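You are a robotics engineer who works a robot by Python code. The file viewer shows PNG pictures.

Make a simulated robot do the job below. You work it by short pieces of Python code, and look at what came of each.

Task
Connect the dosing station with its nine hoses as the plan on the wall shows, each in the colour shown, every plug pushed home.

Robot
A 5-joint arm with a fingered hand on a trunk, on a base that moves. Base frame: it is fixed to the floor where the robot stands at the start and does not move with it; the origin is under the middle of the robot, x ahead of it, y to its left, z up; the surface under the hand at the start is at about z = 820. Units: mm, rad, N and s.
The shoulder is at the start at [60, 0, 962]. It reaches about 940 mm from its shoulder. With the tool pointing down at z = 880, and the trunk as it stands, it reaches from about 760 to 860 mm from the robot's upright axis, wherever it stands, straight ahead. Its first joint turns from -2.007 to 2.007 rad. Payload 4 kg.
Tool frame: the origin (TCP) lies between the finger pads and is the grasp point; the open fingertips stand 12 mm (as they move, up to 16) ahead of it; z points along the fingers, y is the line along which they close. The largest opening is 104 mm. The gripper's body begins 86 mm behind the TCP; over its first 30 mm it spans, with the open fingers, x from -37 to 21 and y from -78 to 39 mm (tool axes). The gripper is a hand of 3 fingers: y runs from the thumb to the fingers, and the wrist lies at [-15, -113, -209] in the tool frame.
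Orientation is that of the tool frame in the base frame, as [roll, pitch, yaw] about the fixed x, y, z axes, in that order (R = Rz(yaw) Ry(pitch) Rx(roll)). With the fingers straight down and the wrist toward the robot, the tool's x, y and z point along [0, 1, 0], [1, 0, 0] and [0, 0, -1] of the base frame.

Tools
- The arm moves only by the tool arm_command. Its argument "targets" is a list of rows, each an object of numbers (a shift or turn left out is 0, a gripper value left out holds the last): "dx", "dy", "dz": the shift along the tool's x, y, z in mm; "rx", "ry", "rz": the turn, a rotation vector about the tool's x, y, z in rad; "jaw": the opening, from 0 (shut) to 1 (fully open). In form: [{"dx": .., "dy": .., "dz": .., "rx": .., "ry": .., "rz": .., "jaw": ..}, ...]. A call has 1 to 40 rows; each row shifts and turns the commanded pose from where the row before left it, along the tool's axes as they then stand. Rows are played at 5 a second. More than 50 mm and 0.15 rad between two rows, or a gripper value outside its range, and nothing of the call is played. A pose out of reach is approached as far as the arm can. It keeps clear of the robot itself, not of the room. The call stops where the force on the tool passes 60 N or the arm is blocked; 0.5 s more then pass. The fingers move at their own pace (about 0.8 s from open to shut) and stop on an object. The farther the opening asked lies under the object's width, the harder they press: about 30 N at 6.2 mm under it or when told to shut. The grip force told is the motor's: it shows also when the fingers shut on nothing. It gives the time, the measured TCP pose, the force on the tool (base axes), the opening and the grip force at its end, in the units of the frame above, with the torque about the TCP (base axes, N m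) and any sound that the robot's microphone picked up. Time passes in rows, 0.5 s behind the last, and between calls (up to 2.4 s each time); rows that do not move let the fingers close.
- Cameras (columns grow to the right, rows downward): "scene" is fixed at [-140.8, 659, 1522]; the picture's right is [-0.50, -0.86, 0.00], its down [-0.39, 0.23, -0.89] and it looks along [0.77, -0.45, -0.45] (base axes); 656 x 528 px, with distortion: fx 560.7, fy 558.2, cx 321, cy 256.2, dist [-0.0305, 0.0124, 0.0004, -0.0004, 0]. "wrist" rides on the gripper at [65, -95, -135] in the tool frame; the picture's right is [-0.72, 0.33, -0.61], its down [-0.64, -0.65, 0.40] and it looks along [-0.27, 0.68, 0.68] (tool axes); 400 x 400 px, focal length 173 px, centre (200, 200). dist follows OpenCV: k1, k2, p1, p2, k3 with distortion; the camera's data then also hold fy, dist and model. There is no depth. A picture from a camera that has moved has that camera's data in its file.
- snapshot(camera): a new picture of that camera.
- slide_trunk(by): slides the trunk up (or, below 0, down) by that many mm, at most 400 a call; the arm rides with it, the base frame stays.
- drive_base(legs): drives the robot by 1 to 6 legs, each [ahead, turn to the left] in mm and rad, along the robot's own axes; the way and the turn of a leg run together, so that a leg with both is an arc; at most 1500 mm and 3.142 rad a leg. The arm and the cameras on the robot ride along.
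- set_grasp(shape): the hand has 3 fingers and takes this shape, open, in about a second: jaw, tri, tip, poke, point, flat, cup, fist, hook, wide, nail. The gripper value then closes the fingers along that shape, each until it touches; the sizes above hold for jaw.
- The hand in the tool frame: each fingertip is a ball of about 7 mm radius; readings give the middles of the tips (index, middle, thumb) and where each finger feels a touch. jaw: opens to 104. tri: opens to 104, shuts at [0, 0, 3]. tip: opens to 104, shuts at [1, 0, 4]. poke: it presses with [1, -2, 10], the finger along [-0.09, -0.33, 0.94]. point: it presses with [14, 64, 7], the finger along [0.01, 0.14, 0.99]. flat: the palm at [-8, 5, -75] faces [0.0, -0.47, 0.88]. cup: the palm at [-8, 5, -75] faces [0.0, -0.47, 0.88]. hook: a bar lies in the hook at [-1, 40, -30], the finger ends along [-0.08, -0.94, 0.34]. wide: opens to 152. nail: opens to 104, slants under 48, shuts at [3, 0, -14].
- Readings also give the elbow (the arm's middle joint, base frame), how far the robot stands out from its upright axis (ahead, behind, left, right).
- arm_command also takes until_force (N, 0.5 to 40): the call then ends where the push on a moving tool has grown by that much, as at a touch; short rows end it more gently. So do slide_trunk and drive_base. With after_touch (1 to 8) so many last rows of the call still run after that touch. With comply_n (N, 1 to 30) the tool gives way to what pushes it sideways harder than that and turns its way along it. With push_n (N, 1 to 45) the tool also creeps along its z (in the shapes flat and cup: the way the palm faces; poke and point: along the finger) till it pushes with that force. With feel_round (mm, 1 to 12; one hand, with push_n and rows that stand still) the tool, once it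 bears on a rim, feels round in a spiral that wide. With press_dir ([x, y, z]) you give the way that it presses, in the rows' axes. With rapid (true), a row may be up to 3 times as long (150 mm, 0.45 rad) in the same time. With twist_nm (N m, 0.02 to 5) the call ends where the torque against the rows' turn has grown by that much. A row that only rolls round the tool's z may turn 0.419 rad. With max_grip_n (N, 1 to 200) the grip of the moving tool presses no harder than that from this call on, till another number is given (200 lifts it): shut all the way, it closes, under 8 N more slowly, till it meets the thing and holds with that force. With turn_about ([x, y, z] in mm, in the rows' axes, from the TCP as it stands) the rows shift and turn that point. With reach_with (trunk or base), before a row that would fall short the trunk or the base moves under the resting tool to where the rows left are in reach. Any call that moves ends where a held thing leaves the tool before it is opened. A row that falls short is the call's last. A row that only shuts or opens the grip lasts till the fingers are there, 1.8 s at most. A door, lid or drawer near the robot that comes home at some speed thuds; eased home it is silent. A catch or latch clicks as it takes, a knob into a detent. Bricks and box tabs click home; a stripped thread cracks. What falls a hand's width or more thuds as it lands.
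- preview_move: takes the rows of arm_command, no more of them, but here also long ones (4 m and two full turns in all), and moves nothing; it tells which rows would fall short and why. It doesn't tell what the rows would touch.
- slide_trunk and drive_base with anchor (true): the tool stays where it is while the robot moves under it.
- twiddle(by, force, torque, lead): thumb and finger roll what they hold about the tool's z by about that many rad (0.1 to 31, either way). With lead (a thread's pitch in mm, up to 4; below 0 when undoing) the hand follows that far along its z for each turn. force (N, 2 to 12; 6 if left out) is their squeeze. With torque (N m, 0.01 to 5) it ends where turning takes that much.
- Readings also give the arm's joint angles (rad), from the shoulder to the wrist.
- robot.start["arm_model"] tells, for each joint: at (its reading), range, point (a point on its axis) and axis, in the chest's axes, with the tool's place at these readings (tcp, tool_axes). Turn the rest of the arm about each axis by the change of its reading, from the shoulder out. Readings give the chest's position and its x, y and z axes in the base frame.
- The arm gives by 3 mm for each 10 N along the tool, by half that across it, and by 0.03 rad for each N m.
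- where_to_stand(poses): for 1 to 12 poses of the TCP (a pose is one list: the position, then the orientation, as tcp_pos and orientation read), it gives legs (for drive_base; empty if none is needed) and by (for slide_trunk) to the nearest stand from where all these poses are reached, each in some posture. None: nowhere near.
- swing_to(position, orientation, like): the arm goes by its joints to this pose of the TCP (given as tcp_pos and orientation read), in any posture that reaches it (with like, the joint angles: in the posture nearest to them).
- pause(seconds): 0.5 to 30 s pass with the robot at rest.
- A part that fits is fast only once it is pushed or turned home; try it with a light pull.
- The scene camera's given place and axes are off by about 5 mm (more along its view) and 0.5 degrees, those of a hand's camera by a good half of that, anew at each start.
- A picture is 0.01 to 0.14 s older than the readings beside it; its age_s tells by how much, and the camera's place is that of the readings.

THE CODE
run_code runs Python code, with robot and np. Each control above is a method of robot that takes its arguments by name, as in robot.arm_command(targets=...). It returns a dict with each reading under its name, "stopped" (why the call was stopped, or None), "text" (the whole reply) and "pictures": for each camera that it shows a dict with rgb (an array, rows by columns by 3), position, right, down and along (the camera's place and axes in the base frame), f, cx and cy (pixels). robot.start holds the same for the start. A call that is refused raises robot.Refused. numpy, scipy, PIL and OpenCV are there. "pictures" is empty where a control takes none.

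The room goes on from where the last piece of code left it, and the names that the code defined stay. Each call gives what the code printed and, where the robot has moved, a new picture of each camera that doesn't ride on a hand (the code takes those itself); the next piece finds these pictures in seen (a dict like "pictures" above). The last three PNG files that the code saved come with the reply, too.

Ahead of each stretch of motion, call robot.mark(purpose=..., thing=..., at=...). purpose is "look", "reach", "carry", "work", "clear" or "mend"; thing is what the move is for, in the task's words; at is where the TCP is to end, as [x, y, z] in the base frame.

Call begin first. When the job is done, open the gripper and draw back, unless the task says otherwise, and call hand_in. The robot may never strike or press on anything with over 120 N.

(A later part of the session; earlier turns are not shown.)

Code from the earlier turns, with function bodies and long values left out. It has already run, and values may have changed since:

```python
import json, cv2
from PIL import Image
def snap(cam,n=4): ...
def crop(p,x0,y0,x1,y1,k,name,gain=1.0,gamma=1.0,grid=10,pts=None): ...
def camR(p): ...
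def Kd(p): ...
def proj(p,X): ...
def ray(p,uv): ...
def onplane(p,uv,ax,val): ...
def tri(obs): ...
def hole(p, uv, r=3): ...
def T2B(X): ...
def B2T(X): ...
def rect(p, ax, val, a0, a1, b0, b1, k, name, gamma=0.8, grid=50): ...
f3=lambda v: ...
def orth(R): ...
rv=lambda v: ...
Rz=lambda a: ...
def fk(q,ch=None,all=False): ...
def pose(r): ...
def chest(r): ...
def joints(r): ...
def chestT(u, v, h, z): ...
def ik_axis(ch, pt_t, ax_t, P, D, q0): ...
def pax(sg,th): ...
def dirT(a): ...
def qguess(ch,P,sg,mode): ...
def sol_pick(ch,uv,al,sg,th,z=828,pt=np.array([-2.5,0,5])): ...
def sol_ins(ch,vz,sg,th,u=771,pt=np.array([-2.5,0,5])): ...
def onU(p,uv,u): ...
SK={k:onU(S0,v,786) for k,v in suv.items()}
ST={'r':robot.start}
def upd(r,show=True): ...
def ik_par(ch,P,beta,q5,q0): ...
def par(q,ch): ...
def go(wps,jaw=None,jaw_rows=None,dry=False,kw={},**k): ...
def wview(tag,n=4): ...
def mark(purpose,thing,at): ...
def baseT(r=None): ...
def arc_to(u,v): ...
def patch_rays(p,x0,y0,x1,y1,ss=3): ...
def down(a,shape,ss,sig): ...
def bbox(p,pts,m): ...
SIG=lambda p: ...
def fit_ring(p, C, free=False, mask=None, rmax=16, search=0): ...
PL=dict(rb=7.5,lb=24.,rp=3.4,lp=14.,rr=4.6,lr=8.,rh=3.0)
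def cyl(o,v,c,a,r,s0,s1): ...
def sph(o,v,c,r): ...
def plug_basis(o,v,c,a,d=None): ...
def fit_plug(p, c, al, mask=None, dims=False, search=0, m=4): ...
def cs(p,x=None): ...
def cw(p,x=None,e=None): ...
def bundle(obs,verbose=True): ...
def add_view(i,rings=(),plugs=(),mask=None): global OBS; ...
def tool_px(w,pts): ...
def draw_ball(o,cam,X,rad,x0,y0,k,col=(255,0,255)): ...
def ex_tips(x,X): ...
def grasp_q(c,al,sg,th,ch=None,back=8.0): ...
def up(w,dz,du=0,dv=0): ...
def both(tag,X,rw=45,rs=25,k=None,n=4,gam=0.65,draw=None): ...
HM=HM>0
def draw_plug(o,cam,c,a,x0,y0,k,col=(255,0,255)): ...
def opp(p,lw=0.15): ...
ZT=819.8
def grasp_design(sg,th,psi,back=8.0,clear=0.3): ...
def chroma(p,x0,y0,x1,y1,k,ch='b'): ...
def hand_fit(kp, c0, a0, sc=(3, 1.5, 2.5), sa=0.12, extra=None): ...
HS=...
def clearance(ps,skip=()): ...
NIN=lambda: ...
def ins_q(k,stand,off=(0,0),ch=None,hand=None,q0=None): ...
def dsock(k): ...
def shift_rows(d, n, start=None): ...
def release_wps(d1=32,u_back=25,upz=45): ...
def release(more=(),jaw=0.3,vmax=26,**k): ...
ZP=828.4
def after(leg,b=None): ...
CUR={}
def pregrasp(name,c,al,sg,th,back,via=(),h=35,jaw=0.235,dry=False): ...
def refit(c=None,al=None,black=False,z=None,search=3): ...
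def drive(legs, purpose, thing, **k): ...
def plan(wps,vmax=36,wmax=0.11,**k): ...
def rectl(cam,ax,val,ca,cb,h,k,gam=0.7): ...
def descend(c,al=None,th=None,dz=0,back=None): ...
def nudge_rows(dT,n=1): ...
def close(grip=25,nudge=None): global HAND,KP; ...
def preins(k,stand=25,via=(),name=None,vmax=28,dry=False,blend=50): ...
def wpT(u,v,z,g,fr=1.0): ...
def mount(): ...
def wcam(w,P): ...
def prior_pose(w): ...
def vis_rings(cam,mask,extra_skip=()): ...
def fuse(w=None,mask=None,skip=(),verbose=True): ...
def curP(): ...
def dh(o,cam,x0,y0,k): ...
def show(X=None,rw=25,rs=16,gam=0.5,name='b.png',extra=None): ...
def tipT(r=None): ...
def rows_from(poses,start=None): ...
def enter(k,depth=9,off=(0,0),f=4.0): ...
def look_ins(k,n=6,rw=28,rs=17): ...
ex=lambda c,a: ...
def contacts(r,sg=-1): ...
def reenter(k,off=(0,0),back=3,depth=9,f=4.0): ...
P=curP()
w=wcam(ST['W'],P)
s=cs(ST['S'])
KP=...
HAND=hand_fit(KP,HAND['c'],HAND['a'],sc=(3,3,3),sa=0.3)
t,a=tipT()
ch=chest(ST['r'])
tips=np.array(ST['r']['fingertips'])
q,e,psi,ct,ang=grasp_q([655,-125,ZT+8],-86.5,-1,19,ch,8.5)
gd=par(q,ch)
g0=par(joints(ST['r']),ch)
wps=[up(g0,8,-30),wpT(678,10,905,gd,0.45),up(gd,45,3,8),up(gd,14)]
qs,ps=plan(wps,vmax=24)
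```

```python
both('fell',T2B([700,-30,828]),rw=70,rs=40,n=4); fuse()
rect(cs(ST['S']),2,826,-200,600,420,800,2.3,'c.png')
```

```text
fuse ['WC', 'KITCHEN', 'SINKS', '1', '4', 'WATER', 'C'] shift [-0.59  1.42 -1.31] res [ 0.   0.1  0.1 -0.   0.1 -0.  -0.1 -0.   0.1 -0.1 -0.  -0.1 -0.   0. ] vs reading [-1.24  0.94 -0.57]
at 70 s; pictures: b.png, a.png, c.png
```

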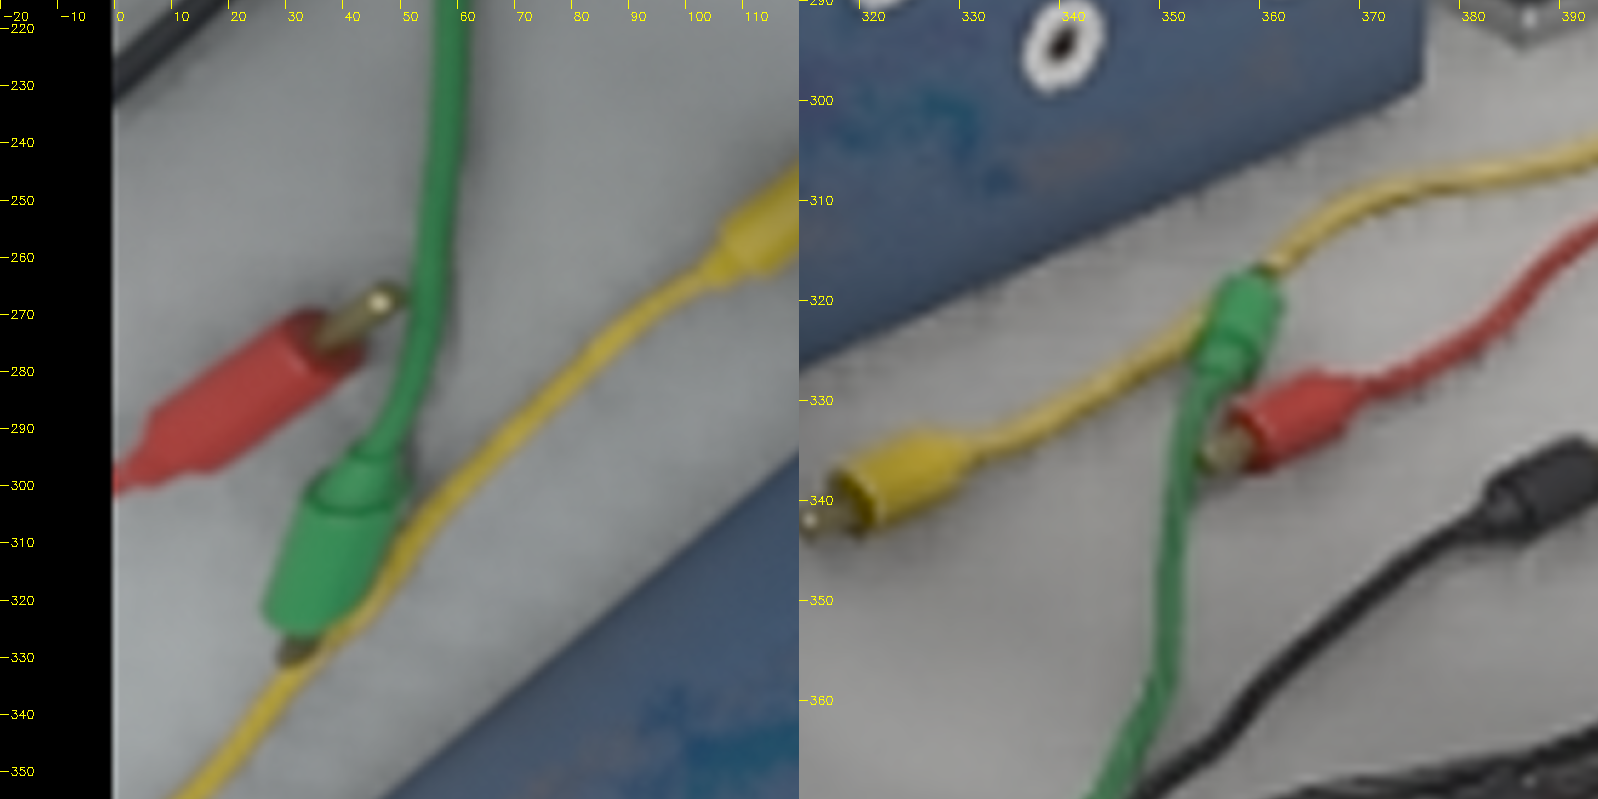

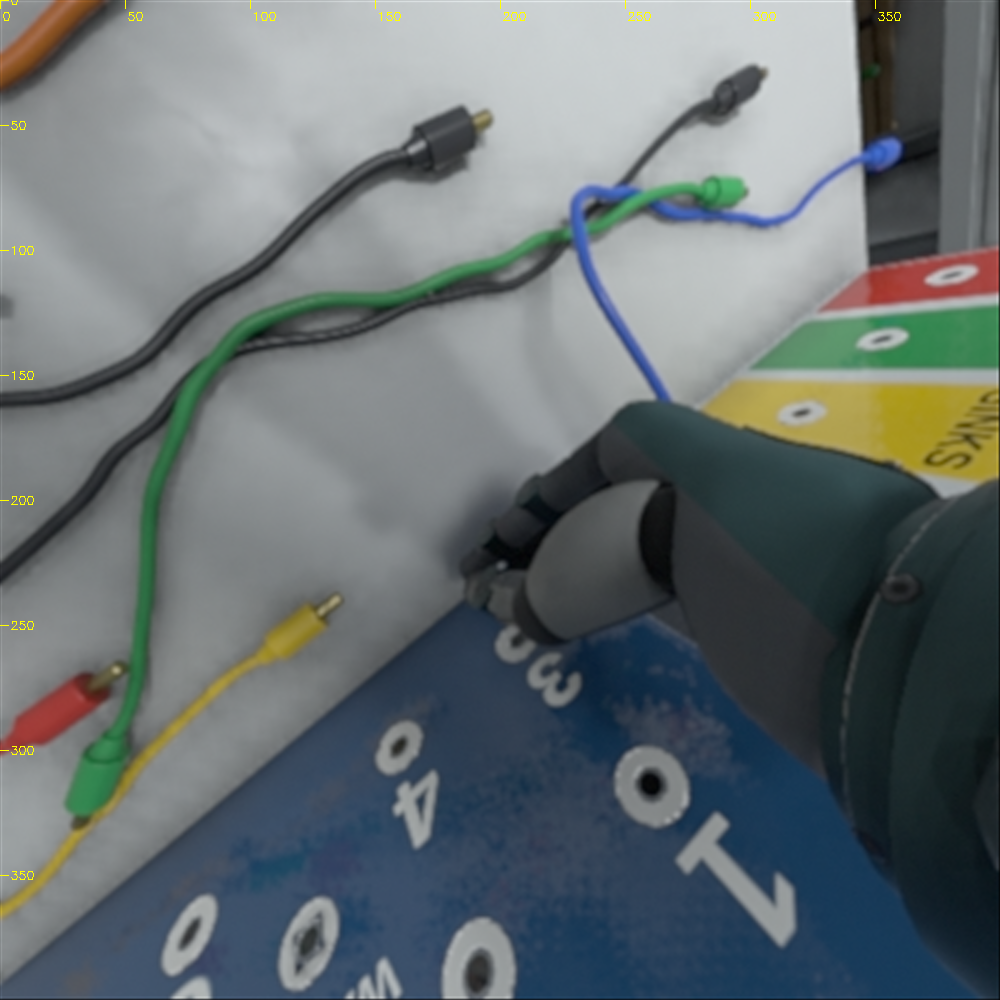

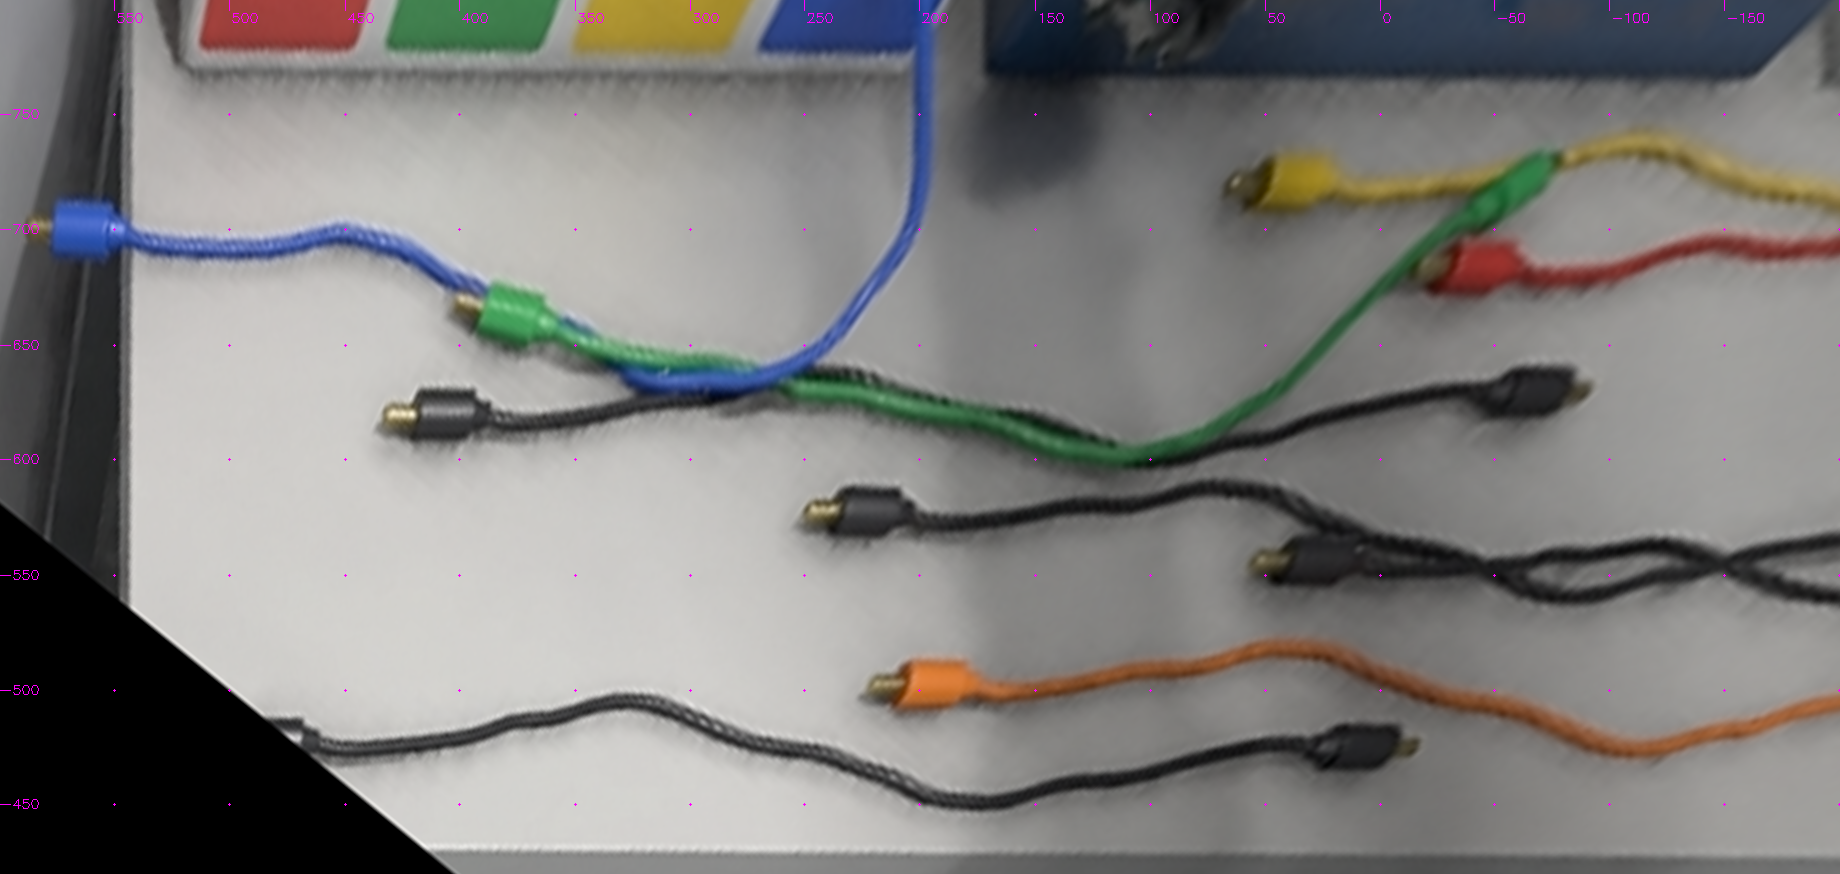

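```python
w=wcam(ST['W'],curP()); s=cs(ST['S'])
def top(cam,u,v,h,k,z=824,gam=0.7): return rect(cam,2,z,v-h,v+h,u-h,u+h,k,None,gamma=gam,grid=10)[:int(2*h*k)-1,:int(2*h*k)-1]
def fit_plug3(cams,c,al,black=False,masks=None):
    out=[fit_plug(cam if black else opp(cam),c,al,mask=m,search=3) for cam,m in zip(cams,masks or [None]*len(cams))]
    for o in out: print(o[0],round(o[1],1),round(o[3],1))
    print('tri',B2T(tri([(cam,o[2]) for cam,o in zip(cams,out)])[0])); return out
fit_plug3([w,s],[714,-52,ZP],-62); fit_plug3([w,s],[662,375,ZP],82); fit_plug3([w,s],[700,563,ZP],90)
Image.fromarray(np.vstack([np.hstack([top(w,662,375,60,7),top(s,662,375,60,7)]),np.hstack([top(w,705,-40,60,7),top(s,705,-40,60,7)])])).save('a.png')
```

```text
[713.23 -52.42 828.4 ] -60.3 7.5
[714.16 -49.31 828.4 ] -62.4 10.4
tri [712.68 -49.54 829.96]
[658.17 380.71 828.4 ] 65.2 8.5
[661.56 379.14 828.4 ] 71.2 9.4
tri [658.66 379.72 829.98]
[705.28 567.45 828.4 ] 74.0 10.0
[697.79 565.37 828.4 ] 84.3 6.2
tri [703.1  565.4  827.15]
at 70 s; pictures: a.png
```

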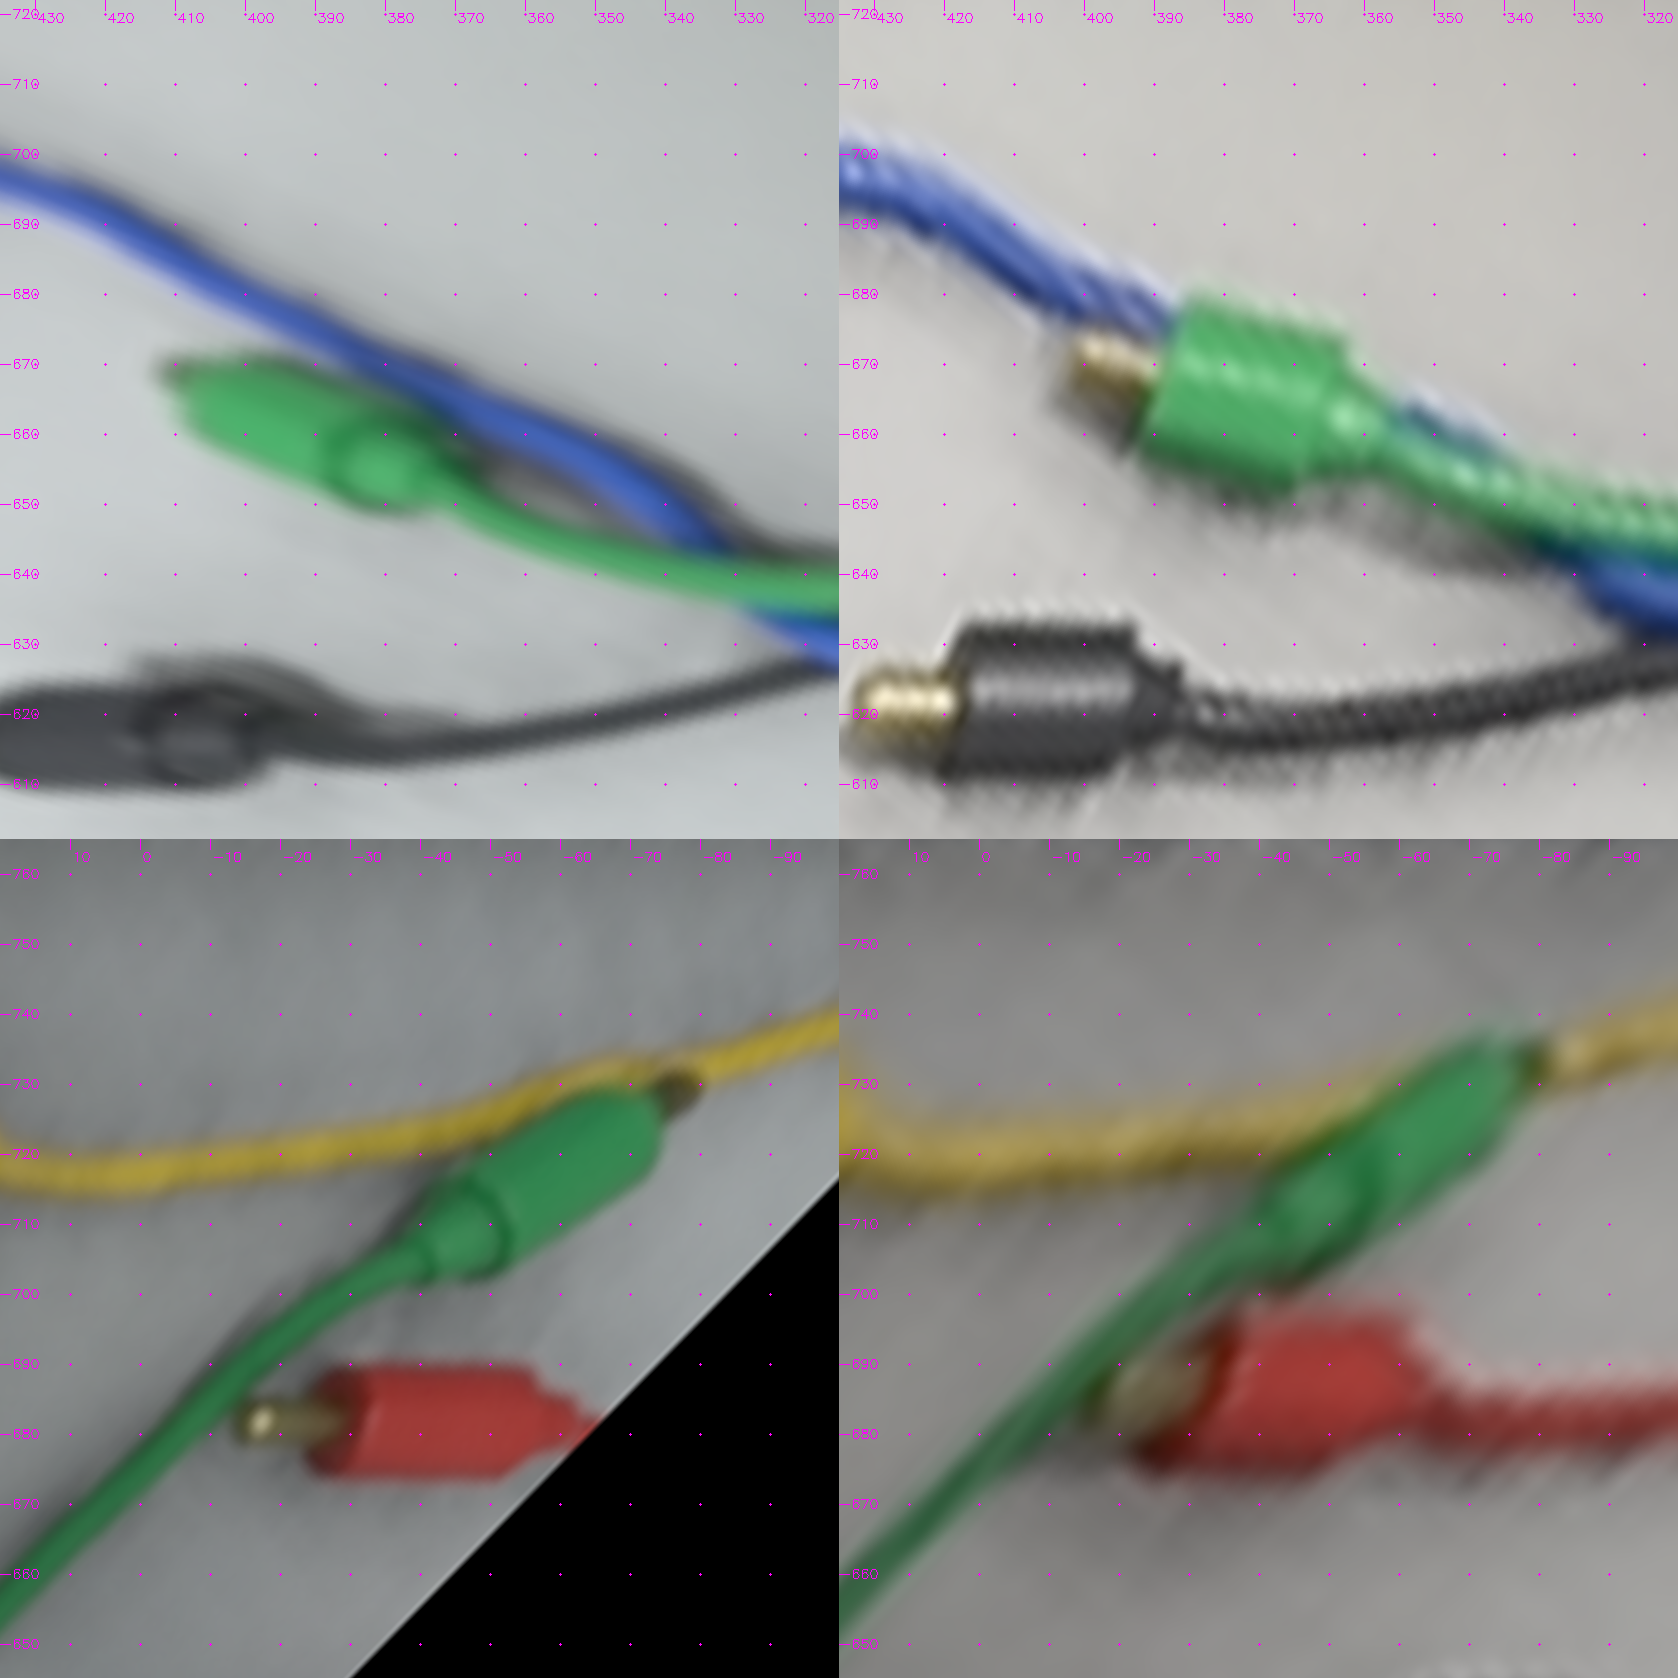

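```python
_go0=go
class Halt(Exception): pass
def go(wps,allow=False,**k):
    r=_go0(wps,**k)
    if isinstance(r,dict) and r['stopped'] and not allow and 'as much as was asked' not in r['stopped']: raise Halt(r['stopped'])
    return r
b=after([175,0]); chn=chestT(*b); print(np.array(b))
for al,th in((72,22),(76,22),(76,20)): print(al,th,sol_pick(chn,(658.5,380),al,1,th,pt=np.array([2,0,4.])))
qn,_,_=sol_pick(chn,(650,380),76,1,21,z=945,pt=np.array([2,0,4.]))
g=par(qn,chest(ST['r'])); g0=par(joints(ST['r']),chest(ST['r'])); print(B2T(g[:3]))
wps=[up(g0,45,-35),g]; qs,ps=plan(wps); print(clearance(ps),clearance([fk(qn,chn)]))
mark('reach','green hose, left plug',g[:3]); go(wps,jaw=0.3,jaw_rows=2)
drive([[175,0]],'reach','green hose, left plug')
r=upd(robot.set_grasp(shape='tip'))
both('tip open',pose(r)[0],rw=90,rs=50)
```

```text
[  94.22  181.71   77.23 1050.6 ]
72 22 (array([ 1.16,  0.59,  2.01, -0.14,  0.64]), np.float64(4.857011504921114e-13), np.float64(-3.9647413072274853))
76 22 (array([ 1.16,  0.59,  2.08, -0.33,  0.55]), np.float64(2.0017778211952386e-13), np.float64(3.690583662015272))
76 20 (array([ 1.16,  0.59,  2.03, -0.19,  0.55]), np.float64(3.65150954970517e-13), np.float64(-0.753218855035767))
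[610.35 206.1  947.29]
{} {}
25 rows max 19.1 0.105 every row is in reach
t 75.0 stop None tcpT [608.29 205.46 950.2 ] F_T [-0.6  0.7  0.4] Tq [ 0.01 -0.03  0.01] w 30.1 gf 0.1 tips [[5.1, 23.2, 3.5], [-11.4, 21.6, 3.5], [-0.3, -22.9, 3.1]] q [1.16 0.3  2.06 0.03 0.55] base [57.35 12.88] 77.3 cz 1049.4 {"joints allow a turn about the tool's z of": [0.0, 0.0]}
  err [-2.06 -0.65  2.91] [-3.6 -7.3  2.1]
t 76.9 stop None tcpT [649.38 378.71 949.7 ] F_T [-0.05 -0.3  -0.9 ] Tq [-0.   -0.01 -0.01] w 30.1 gf 0.1 tips [[5.1, 23.2, 3.5], [-11.4, 21.6, 3.5], [-0.3, -22.9, 3.1]] q [1.16 0.3  2.06 0.03 0.55] base [ 95.24 185.11] 77.1 cz 1049.2 {}
planned [  93.44  183.24   77.23 1049.4 ] got [  93.72  183.12   77.23 1049.2 ]
t 77.8 stop None tcpT [649.4  378.81 949.6 ] F_T [-0.31 -0.05 -0.5 ] Tq [ 0.03  0.02 -0.01] w 103.1 gf 0.1 tips [[0.6, 57.9, 2.8], [-8.5, -4.6, -44.0], [-0.3, -57.4, 1.7]] q [1.16 0.3  2.06 0.03 0.55] base [ 95.22 185.01] 77.1 cz 1049.2 {}
at 78 s; pictures: scene, b.png, a.png
```

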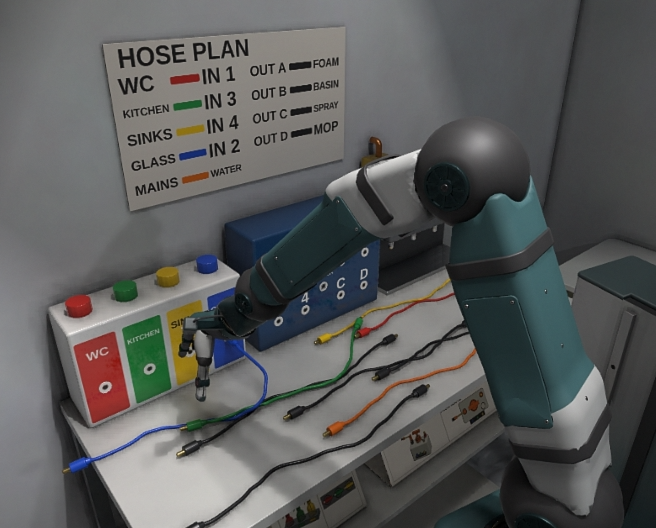

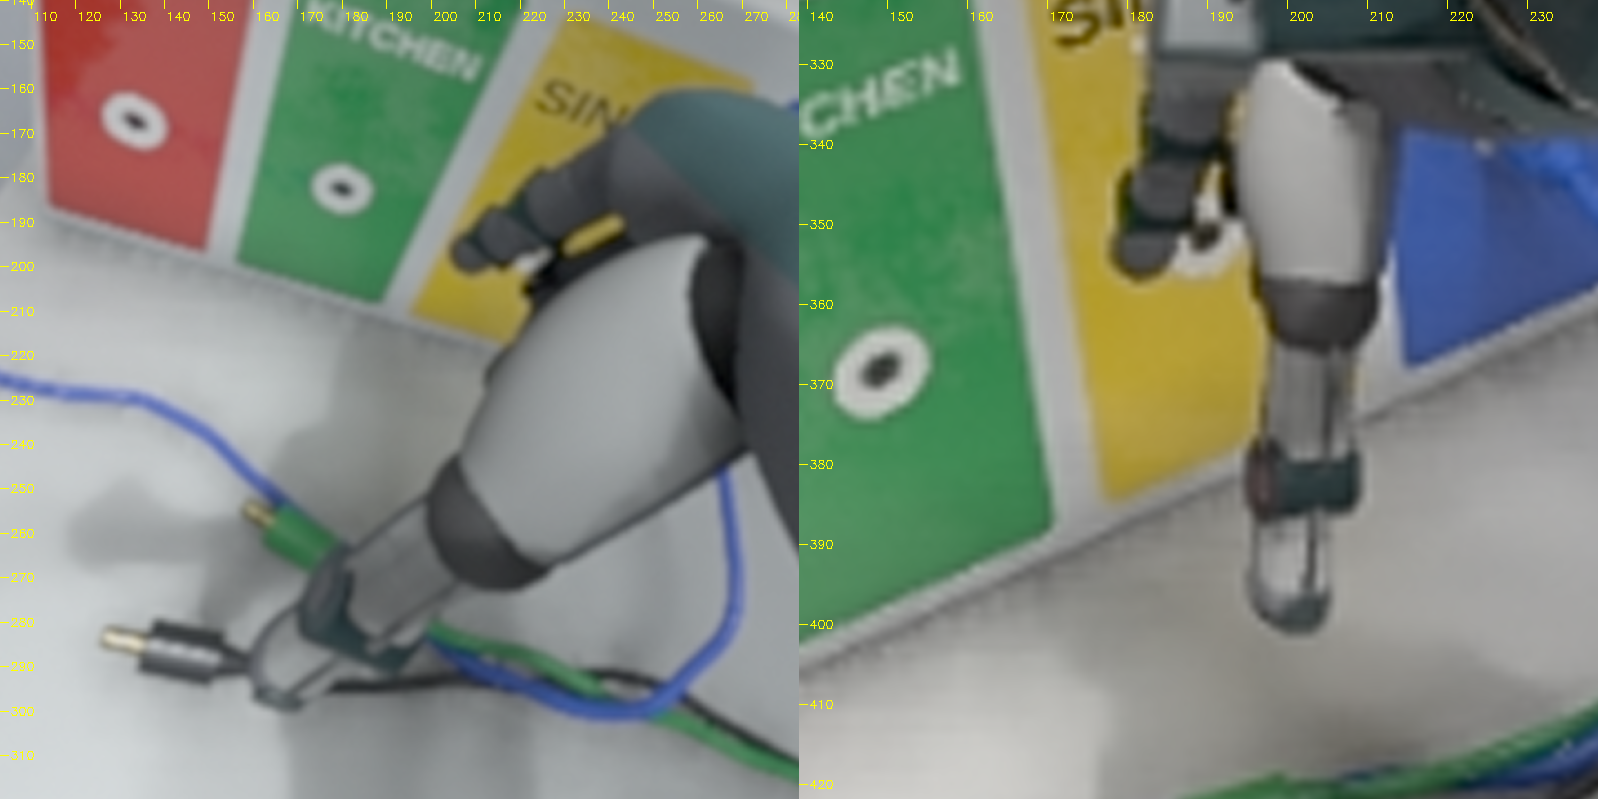

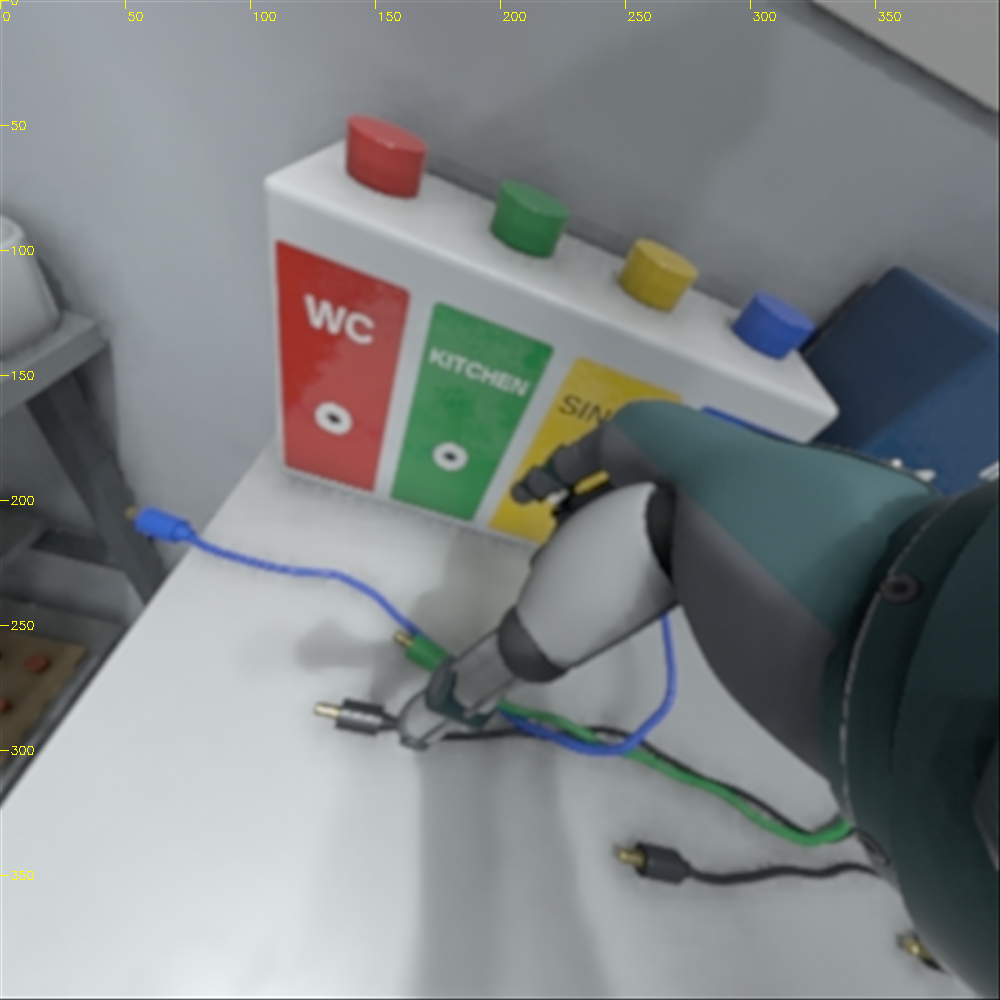

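```python
TIPP=np.array([[0.6,15,3.8],[0.0,-15,3.2]])
def grasp_design(sg,th,psi,back=13.0,clear=0.4):
    p=pax(sg,th); t=np.radians(th); d=np.array([-sg*np.sin(t),0,np.cos(t)]); ps=np.radians(psi)
    dn=d*np.cos(ps)-np.array([0,1,0])*np.sin(ps)
    ends=np.array([[0.6-sg*4.0,20,12.0],[-sg*3.5,-23.1,12.2]])
    front=(TIPP@p).mean()+back; low=(ends@dn).max()+clear
    return (front-12)*p+(low-8)*d, np.degrees(np.arcsin((low-8-TIPP@dn)/14))
HS[0]=(1,13,4,7); HS[1]=(-8,-4,-44,8); HS[2]=(3,24,-14,9); HS[3]=(-10,10,-30,10); HS[5]=(-13,30,-38,10)
pregrasp('green hose, left plug',[658.5,380],75,1,21,13,h=30,jaw=0.225)
fuse(mask=HM)
def refit(c=None,al=None,black=False,z=None,search=3,mask=None):
    c=CUR['c'] if c is None else np.array(c,float); al=CUR['al'] if al is None else al; c=np.r_[c[:2],z or ZP]; out=[]; ims=[]
    cams=(wcam(ST['W'],curP()),cs(ST['S']))
    for cam,m in zip(cams,(HM if mask is None else mask,None)):
        try: f=fit_plug(cam if black else opp(cam),c,al,mask=m,search=search)
        except Exception as ex: print(ex); f=(c,al,0,0)
        print(f[0],round(f[1],1),round(f[3],1)); out.append(f)
    for cam,r_,f in zip(cams,(32,20),out):
        cc=proj(cam,T2B(c))[0].round(); kk=400/r_; o=crop(cam,cc[0]-r_,cc[1]-r_,cc[0]+r_,cc[1]+r_,kk,None,gamma=0.55)
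        draw_plug(o,cam,T2B(f[0]),dirT(f[1]),cc[0]-r_,cc[1]-r_,kk); ims.append(o[:799,:799])
    Image.fromarray(np.hstack(ims)).save('b.png'); return out
F=refit(al=70)
Image.fromarray(top(wcam(ST['W'],curP()),660,380,55,8,z=823)).save('c.png')
```

```text
q [ 1.16  0.58  2.04 -0.2   0.57] 0.0 psi -0.4 [0.59 0.   5.54] [6.25 8.58]
clear {} {}
5 rows max 31.8 0.016 every row is in reach
t 79.3 stop None tcpT [658.49 378.72 863.4 ] F_T [0.76 1.   0.2 ] Tq [0. 0. 0.] w 23.6 gf 0.1 tips [[-0.2, 19.2, 5.3], [-9.4, -4.0, -46.8], [-1.0, -22.2, 2.5]] q [ 1.16  0.51  2.04 -0.13  0.57] base [ 95.22 185.01] 77.1 cz 1049.2 {"joints allow a turn about the tool's z of": [0.0, 0.0]}
  err [0.61 1.18 0.63] [-1.7 -4.5  4.3]
fuse ['WC', 'KITCHEN', 'SINKS'] shift [-0.2  -0.59  0.29] res [-0.1 -0.1  0.1  0.1  0.1  0. ] vs reading [-1.07 -0.98  0.82]
[660.16 380.44 828.4 ] 73.2 5.7
[662.86 376.57 828.4 ] 69.4 9.7
at 79 s; pictures: scene, a.png, b.png, c.png
```

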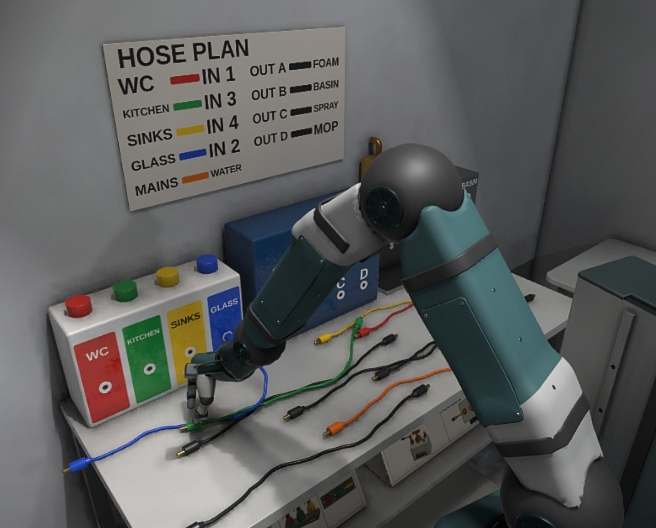

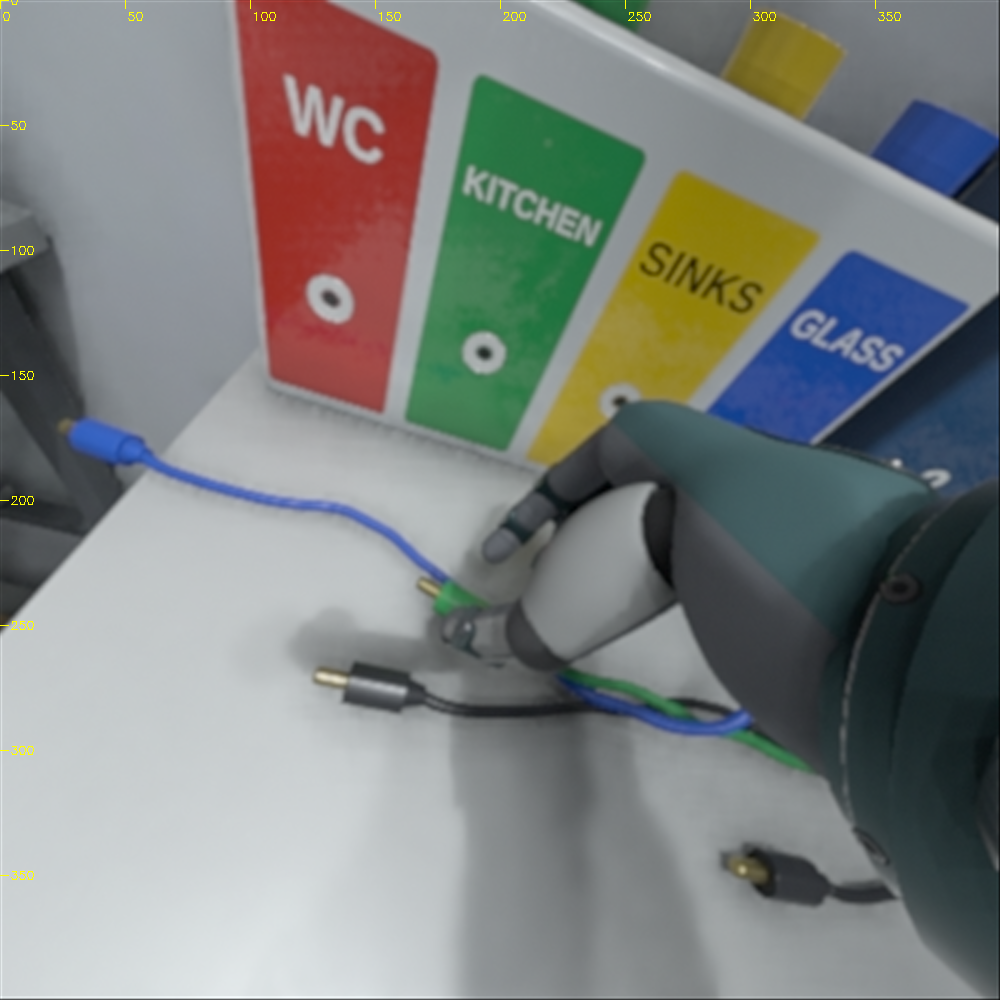

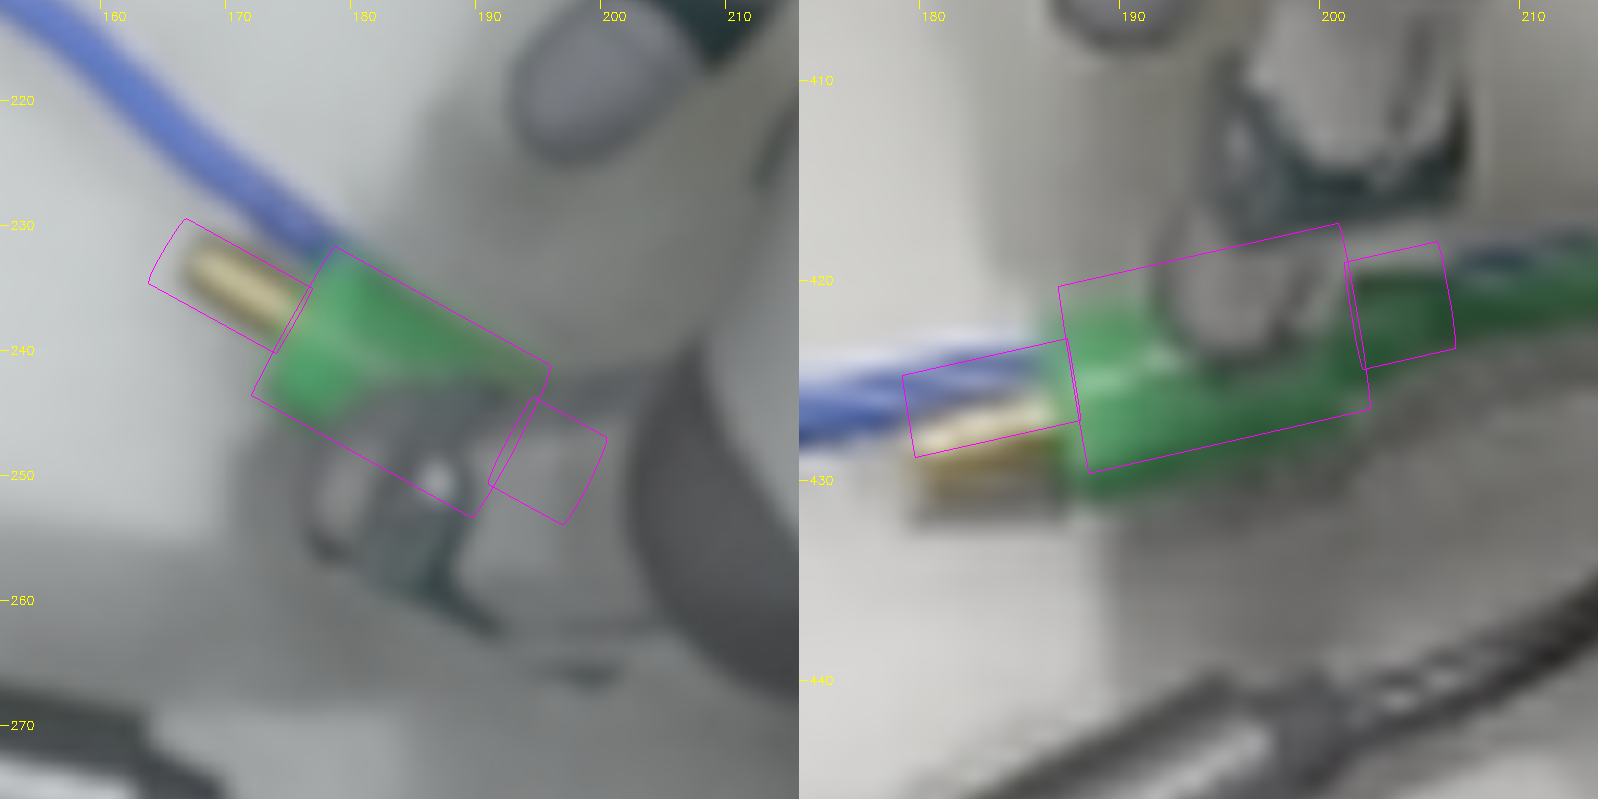

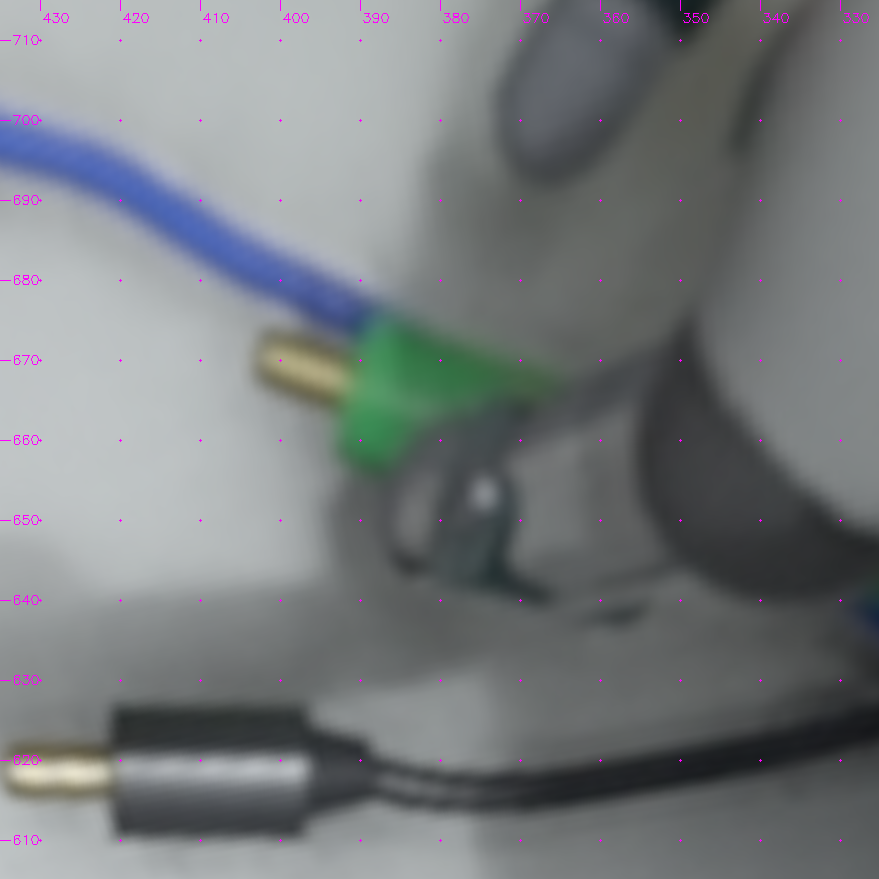

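```python
PL.update(lp=12.5,rp=3.2,lr=7.5,rh=2.5)
def draw_plug(o,cam,c,a,x0,y0,k,col=(255,0,255)):
    c=np.array(c,float); e1=np.cross(a,[0.1,0.2,1]); e1/=np.linalg.norm(e1); e2=np.cross(a,e1); t=np.linspace(0,2*np.pi,32)[:,None]; ring=np.cos(t)*e1+np.sin(t)*e2
    for s0,s1,r0,r1 in((-12,12,8,8),(12,24.5,3.2,3.2),(-19.5,-12,3.6,5)):
        P=proj(cam,np.vstack([c+a*s0+ring*r0,c+a*s1+ring*r1])); h=cv2.convexHull(((P-[x0,y0])*k).round().astype(np.int32)); cv2.polylines(o,[h],True,col,1)
TIPP=np.array([[0.0,15,4.8],[-0.7,-15,2.8]])
def grasp_design(sg,th,psi,back=13.0,clear=0.4):
    p=pax(sg,th); t=np.radians(th); d=np.array([-sg*np.sin(t),0,np.cos(t)]); ps=np.radians(psi)
    dn=d*np.cos(ps)-np.array([0,1,0])*np.sin(ps)
    ends=np.array([[0.0-sg*4.0,20,12.8],[-0.7-sg*3.5,-23.1,11.8]])
    front=(TIPP@p).mean()+back; low=(ends@dn).max()+clear
    return (front-12)*p+(low-8)*d+np.array([0,-0.8,0]), np.degrees(np.arcsin((low-8-TIPP@dn)/14))
ch=chest(ST['r']); c0=np.array([659.8,379.5,ZT+8]); n=np.array([0.955,-0.3,0]); c1=c0-15*n
qa,e,psi,ct,ang=grasp_q(c0,75,1,21,ch,13); qb,e,psi,ct,ang=grasp_q(c1,75.5,1,21,ch,13); print(psi,ct,ang)
ga,gb=par(qa,ch),par(qb,ch); CUR.update(c=c1,ct=ct,g=gb,al=75.5,th=21)
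mark('reach',CUR['name'],gb[:3])
r=go([up(ga,16),up(ga,5.8),up(gb,5.8),gb],vmax=4.5,wmax=0.05,blend=1.2,ease=1,jaw=0.185,kw=dict(until_force=3))
p,R=pose(r); print('tips T',B2T(p+np.array(r['fingertips'])@R.T).ravel())
both('at gL',T2B(c1),n=3); fuse(mask=HM); F=refit(c1+4*n,76)
```

```text
-0.7181114380590229 [-0.26 -0.8   6.36] [ 5.59 13.87]
11 rows max 4.4 0.003 every row is in reach
t 82.1 stop stopped in row 11: the force on the tool changed by as much as was asked; the commanded pose now lies on the row's line, as far along as the tool got tcpT [646.74 381.25 836.4 ] F_T [ 0.49 -0.08  1.1 ] Tq [ 0.02 -0.05  0.01] w 20.5 gf 0.1 tips [[0.5, 16.7, 3.7], [-9.4, -4.0, -46.8], [0.0, -16.8, 2.6]] q [ 1.15  0.56  2.07 -0.2   0.57] base [ 95.22 185.01] 77.1 cz 1049.2 {"joints allow a turn about the tool's z of": [0.0, 0.0], 'stopped in row 11': "the force on the tool changed by as much as was asked; the commanded pose now lies on the row's line, as far along as the tool got"}
  err [ 0.93 -0.56  2.58] [ 1.3 -1.1 -2.8]
tips T [663.31 378.77 832.93 636.85 357.36 876.73 630.7  386.41 834.17]
fuse ['WC', 'KITCHEN', 'SINKS'] shift [-0.02  0.13  0.66] res [-0.1 -0.1  0.   0.   0.1 -0. ] vs reading [-0.16  0.01  0.84]
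[649.33 382.86 828.4 ] 84.2 6.2
[649.26 383.5  828.4 ] 82.2 10.3
at 82 s; pictures: scene, a.png, b.png
```

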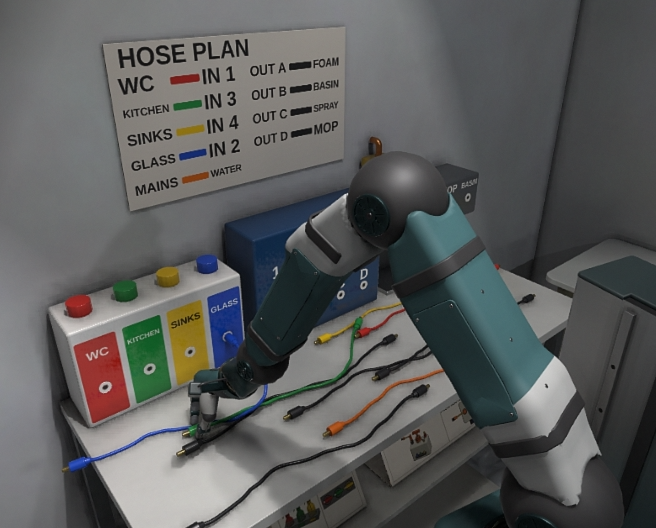

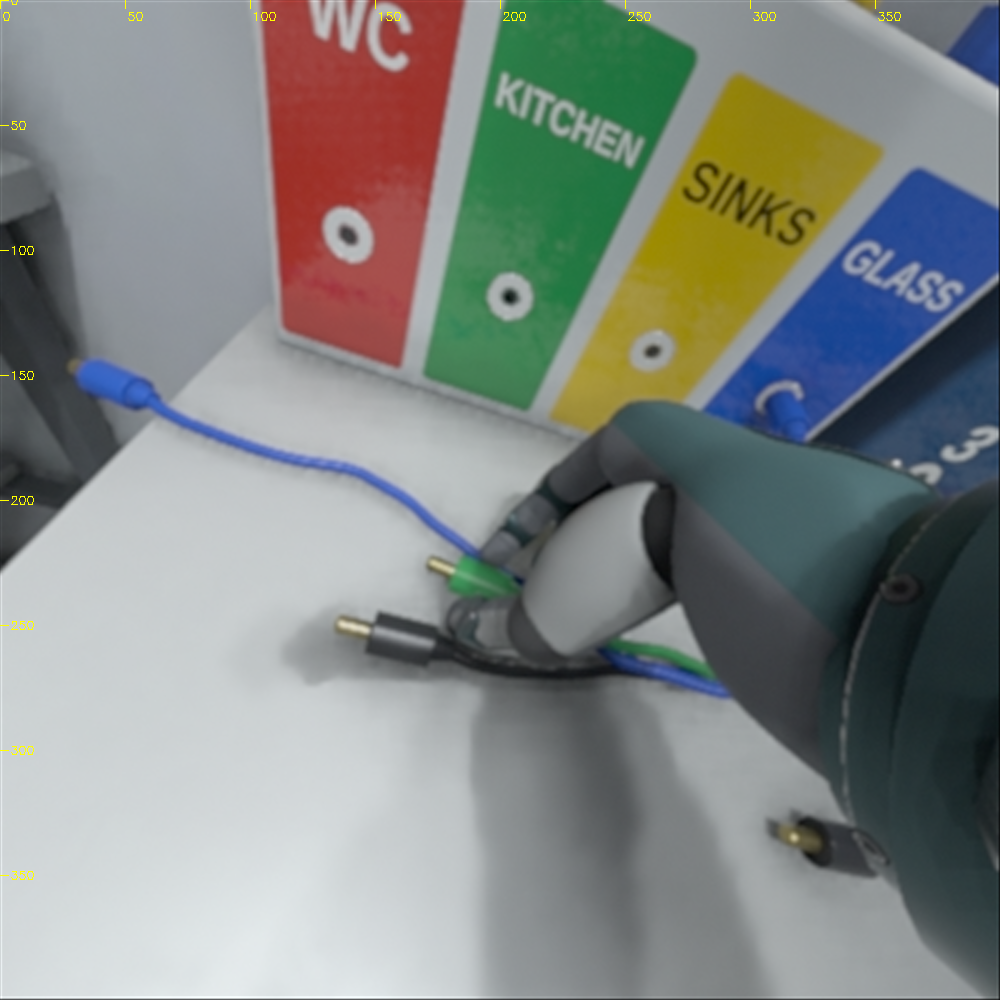

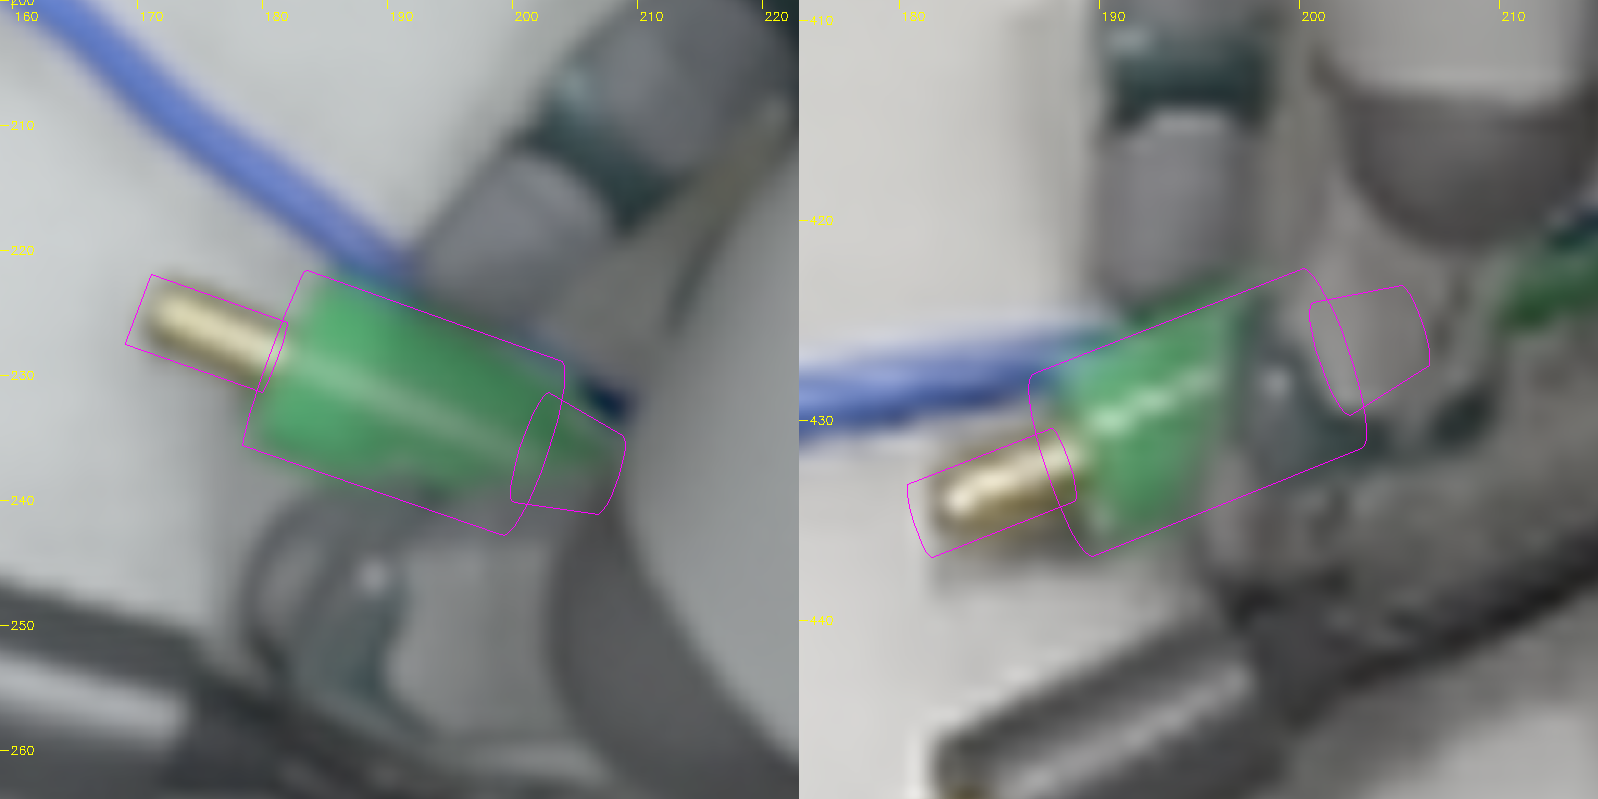

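```python
w=wcam(ST['W'],curP()); s=cs(ST['S'])
a=top(w,655,385,45,9,z=822.3); b=top(s,655,385,45,9,z=822.3)
p,R=curP(); T=B2T(p+np.array(ST['r']['fingertips'])@R.T); print(T)
for o in(a,b):
    for t in T[[0,2]]: cv2.circle(o,(int((430-t[1])*9),int((700-t[0])*9)),int(6.5*9),(255,255,0),1)
Image.fromarray(np.hstack([a,b])).save('a.png')
```

```text
[[663.15 378.79 833.76]
 [636.74 357.42 877.61]
 [630.53 386.41 835.02]]
at 82 s; pictures: a.png
```

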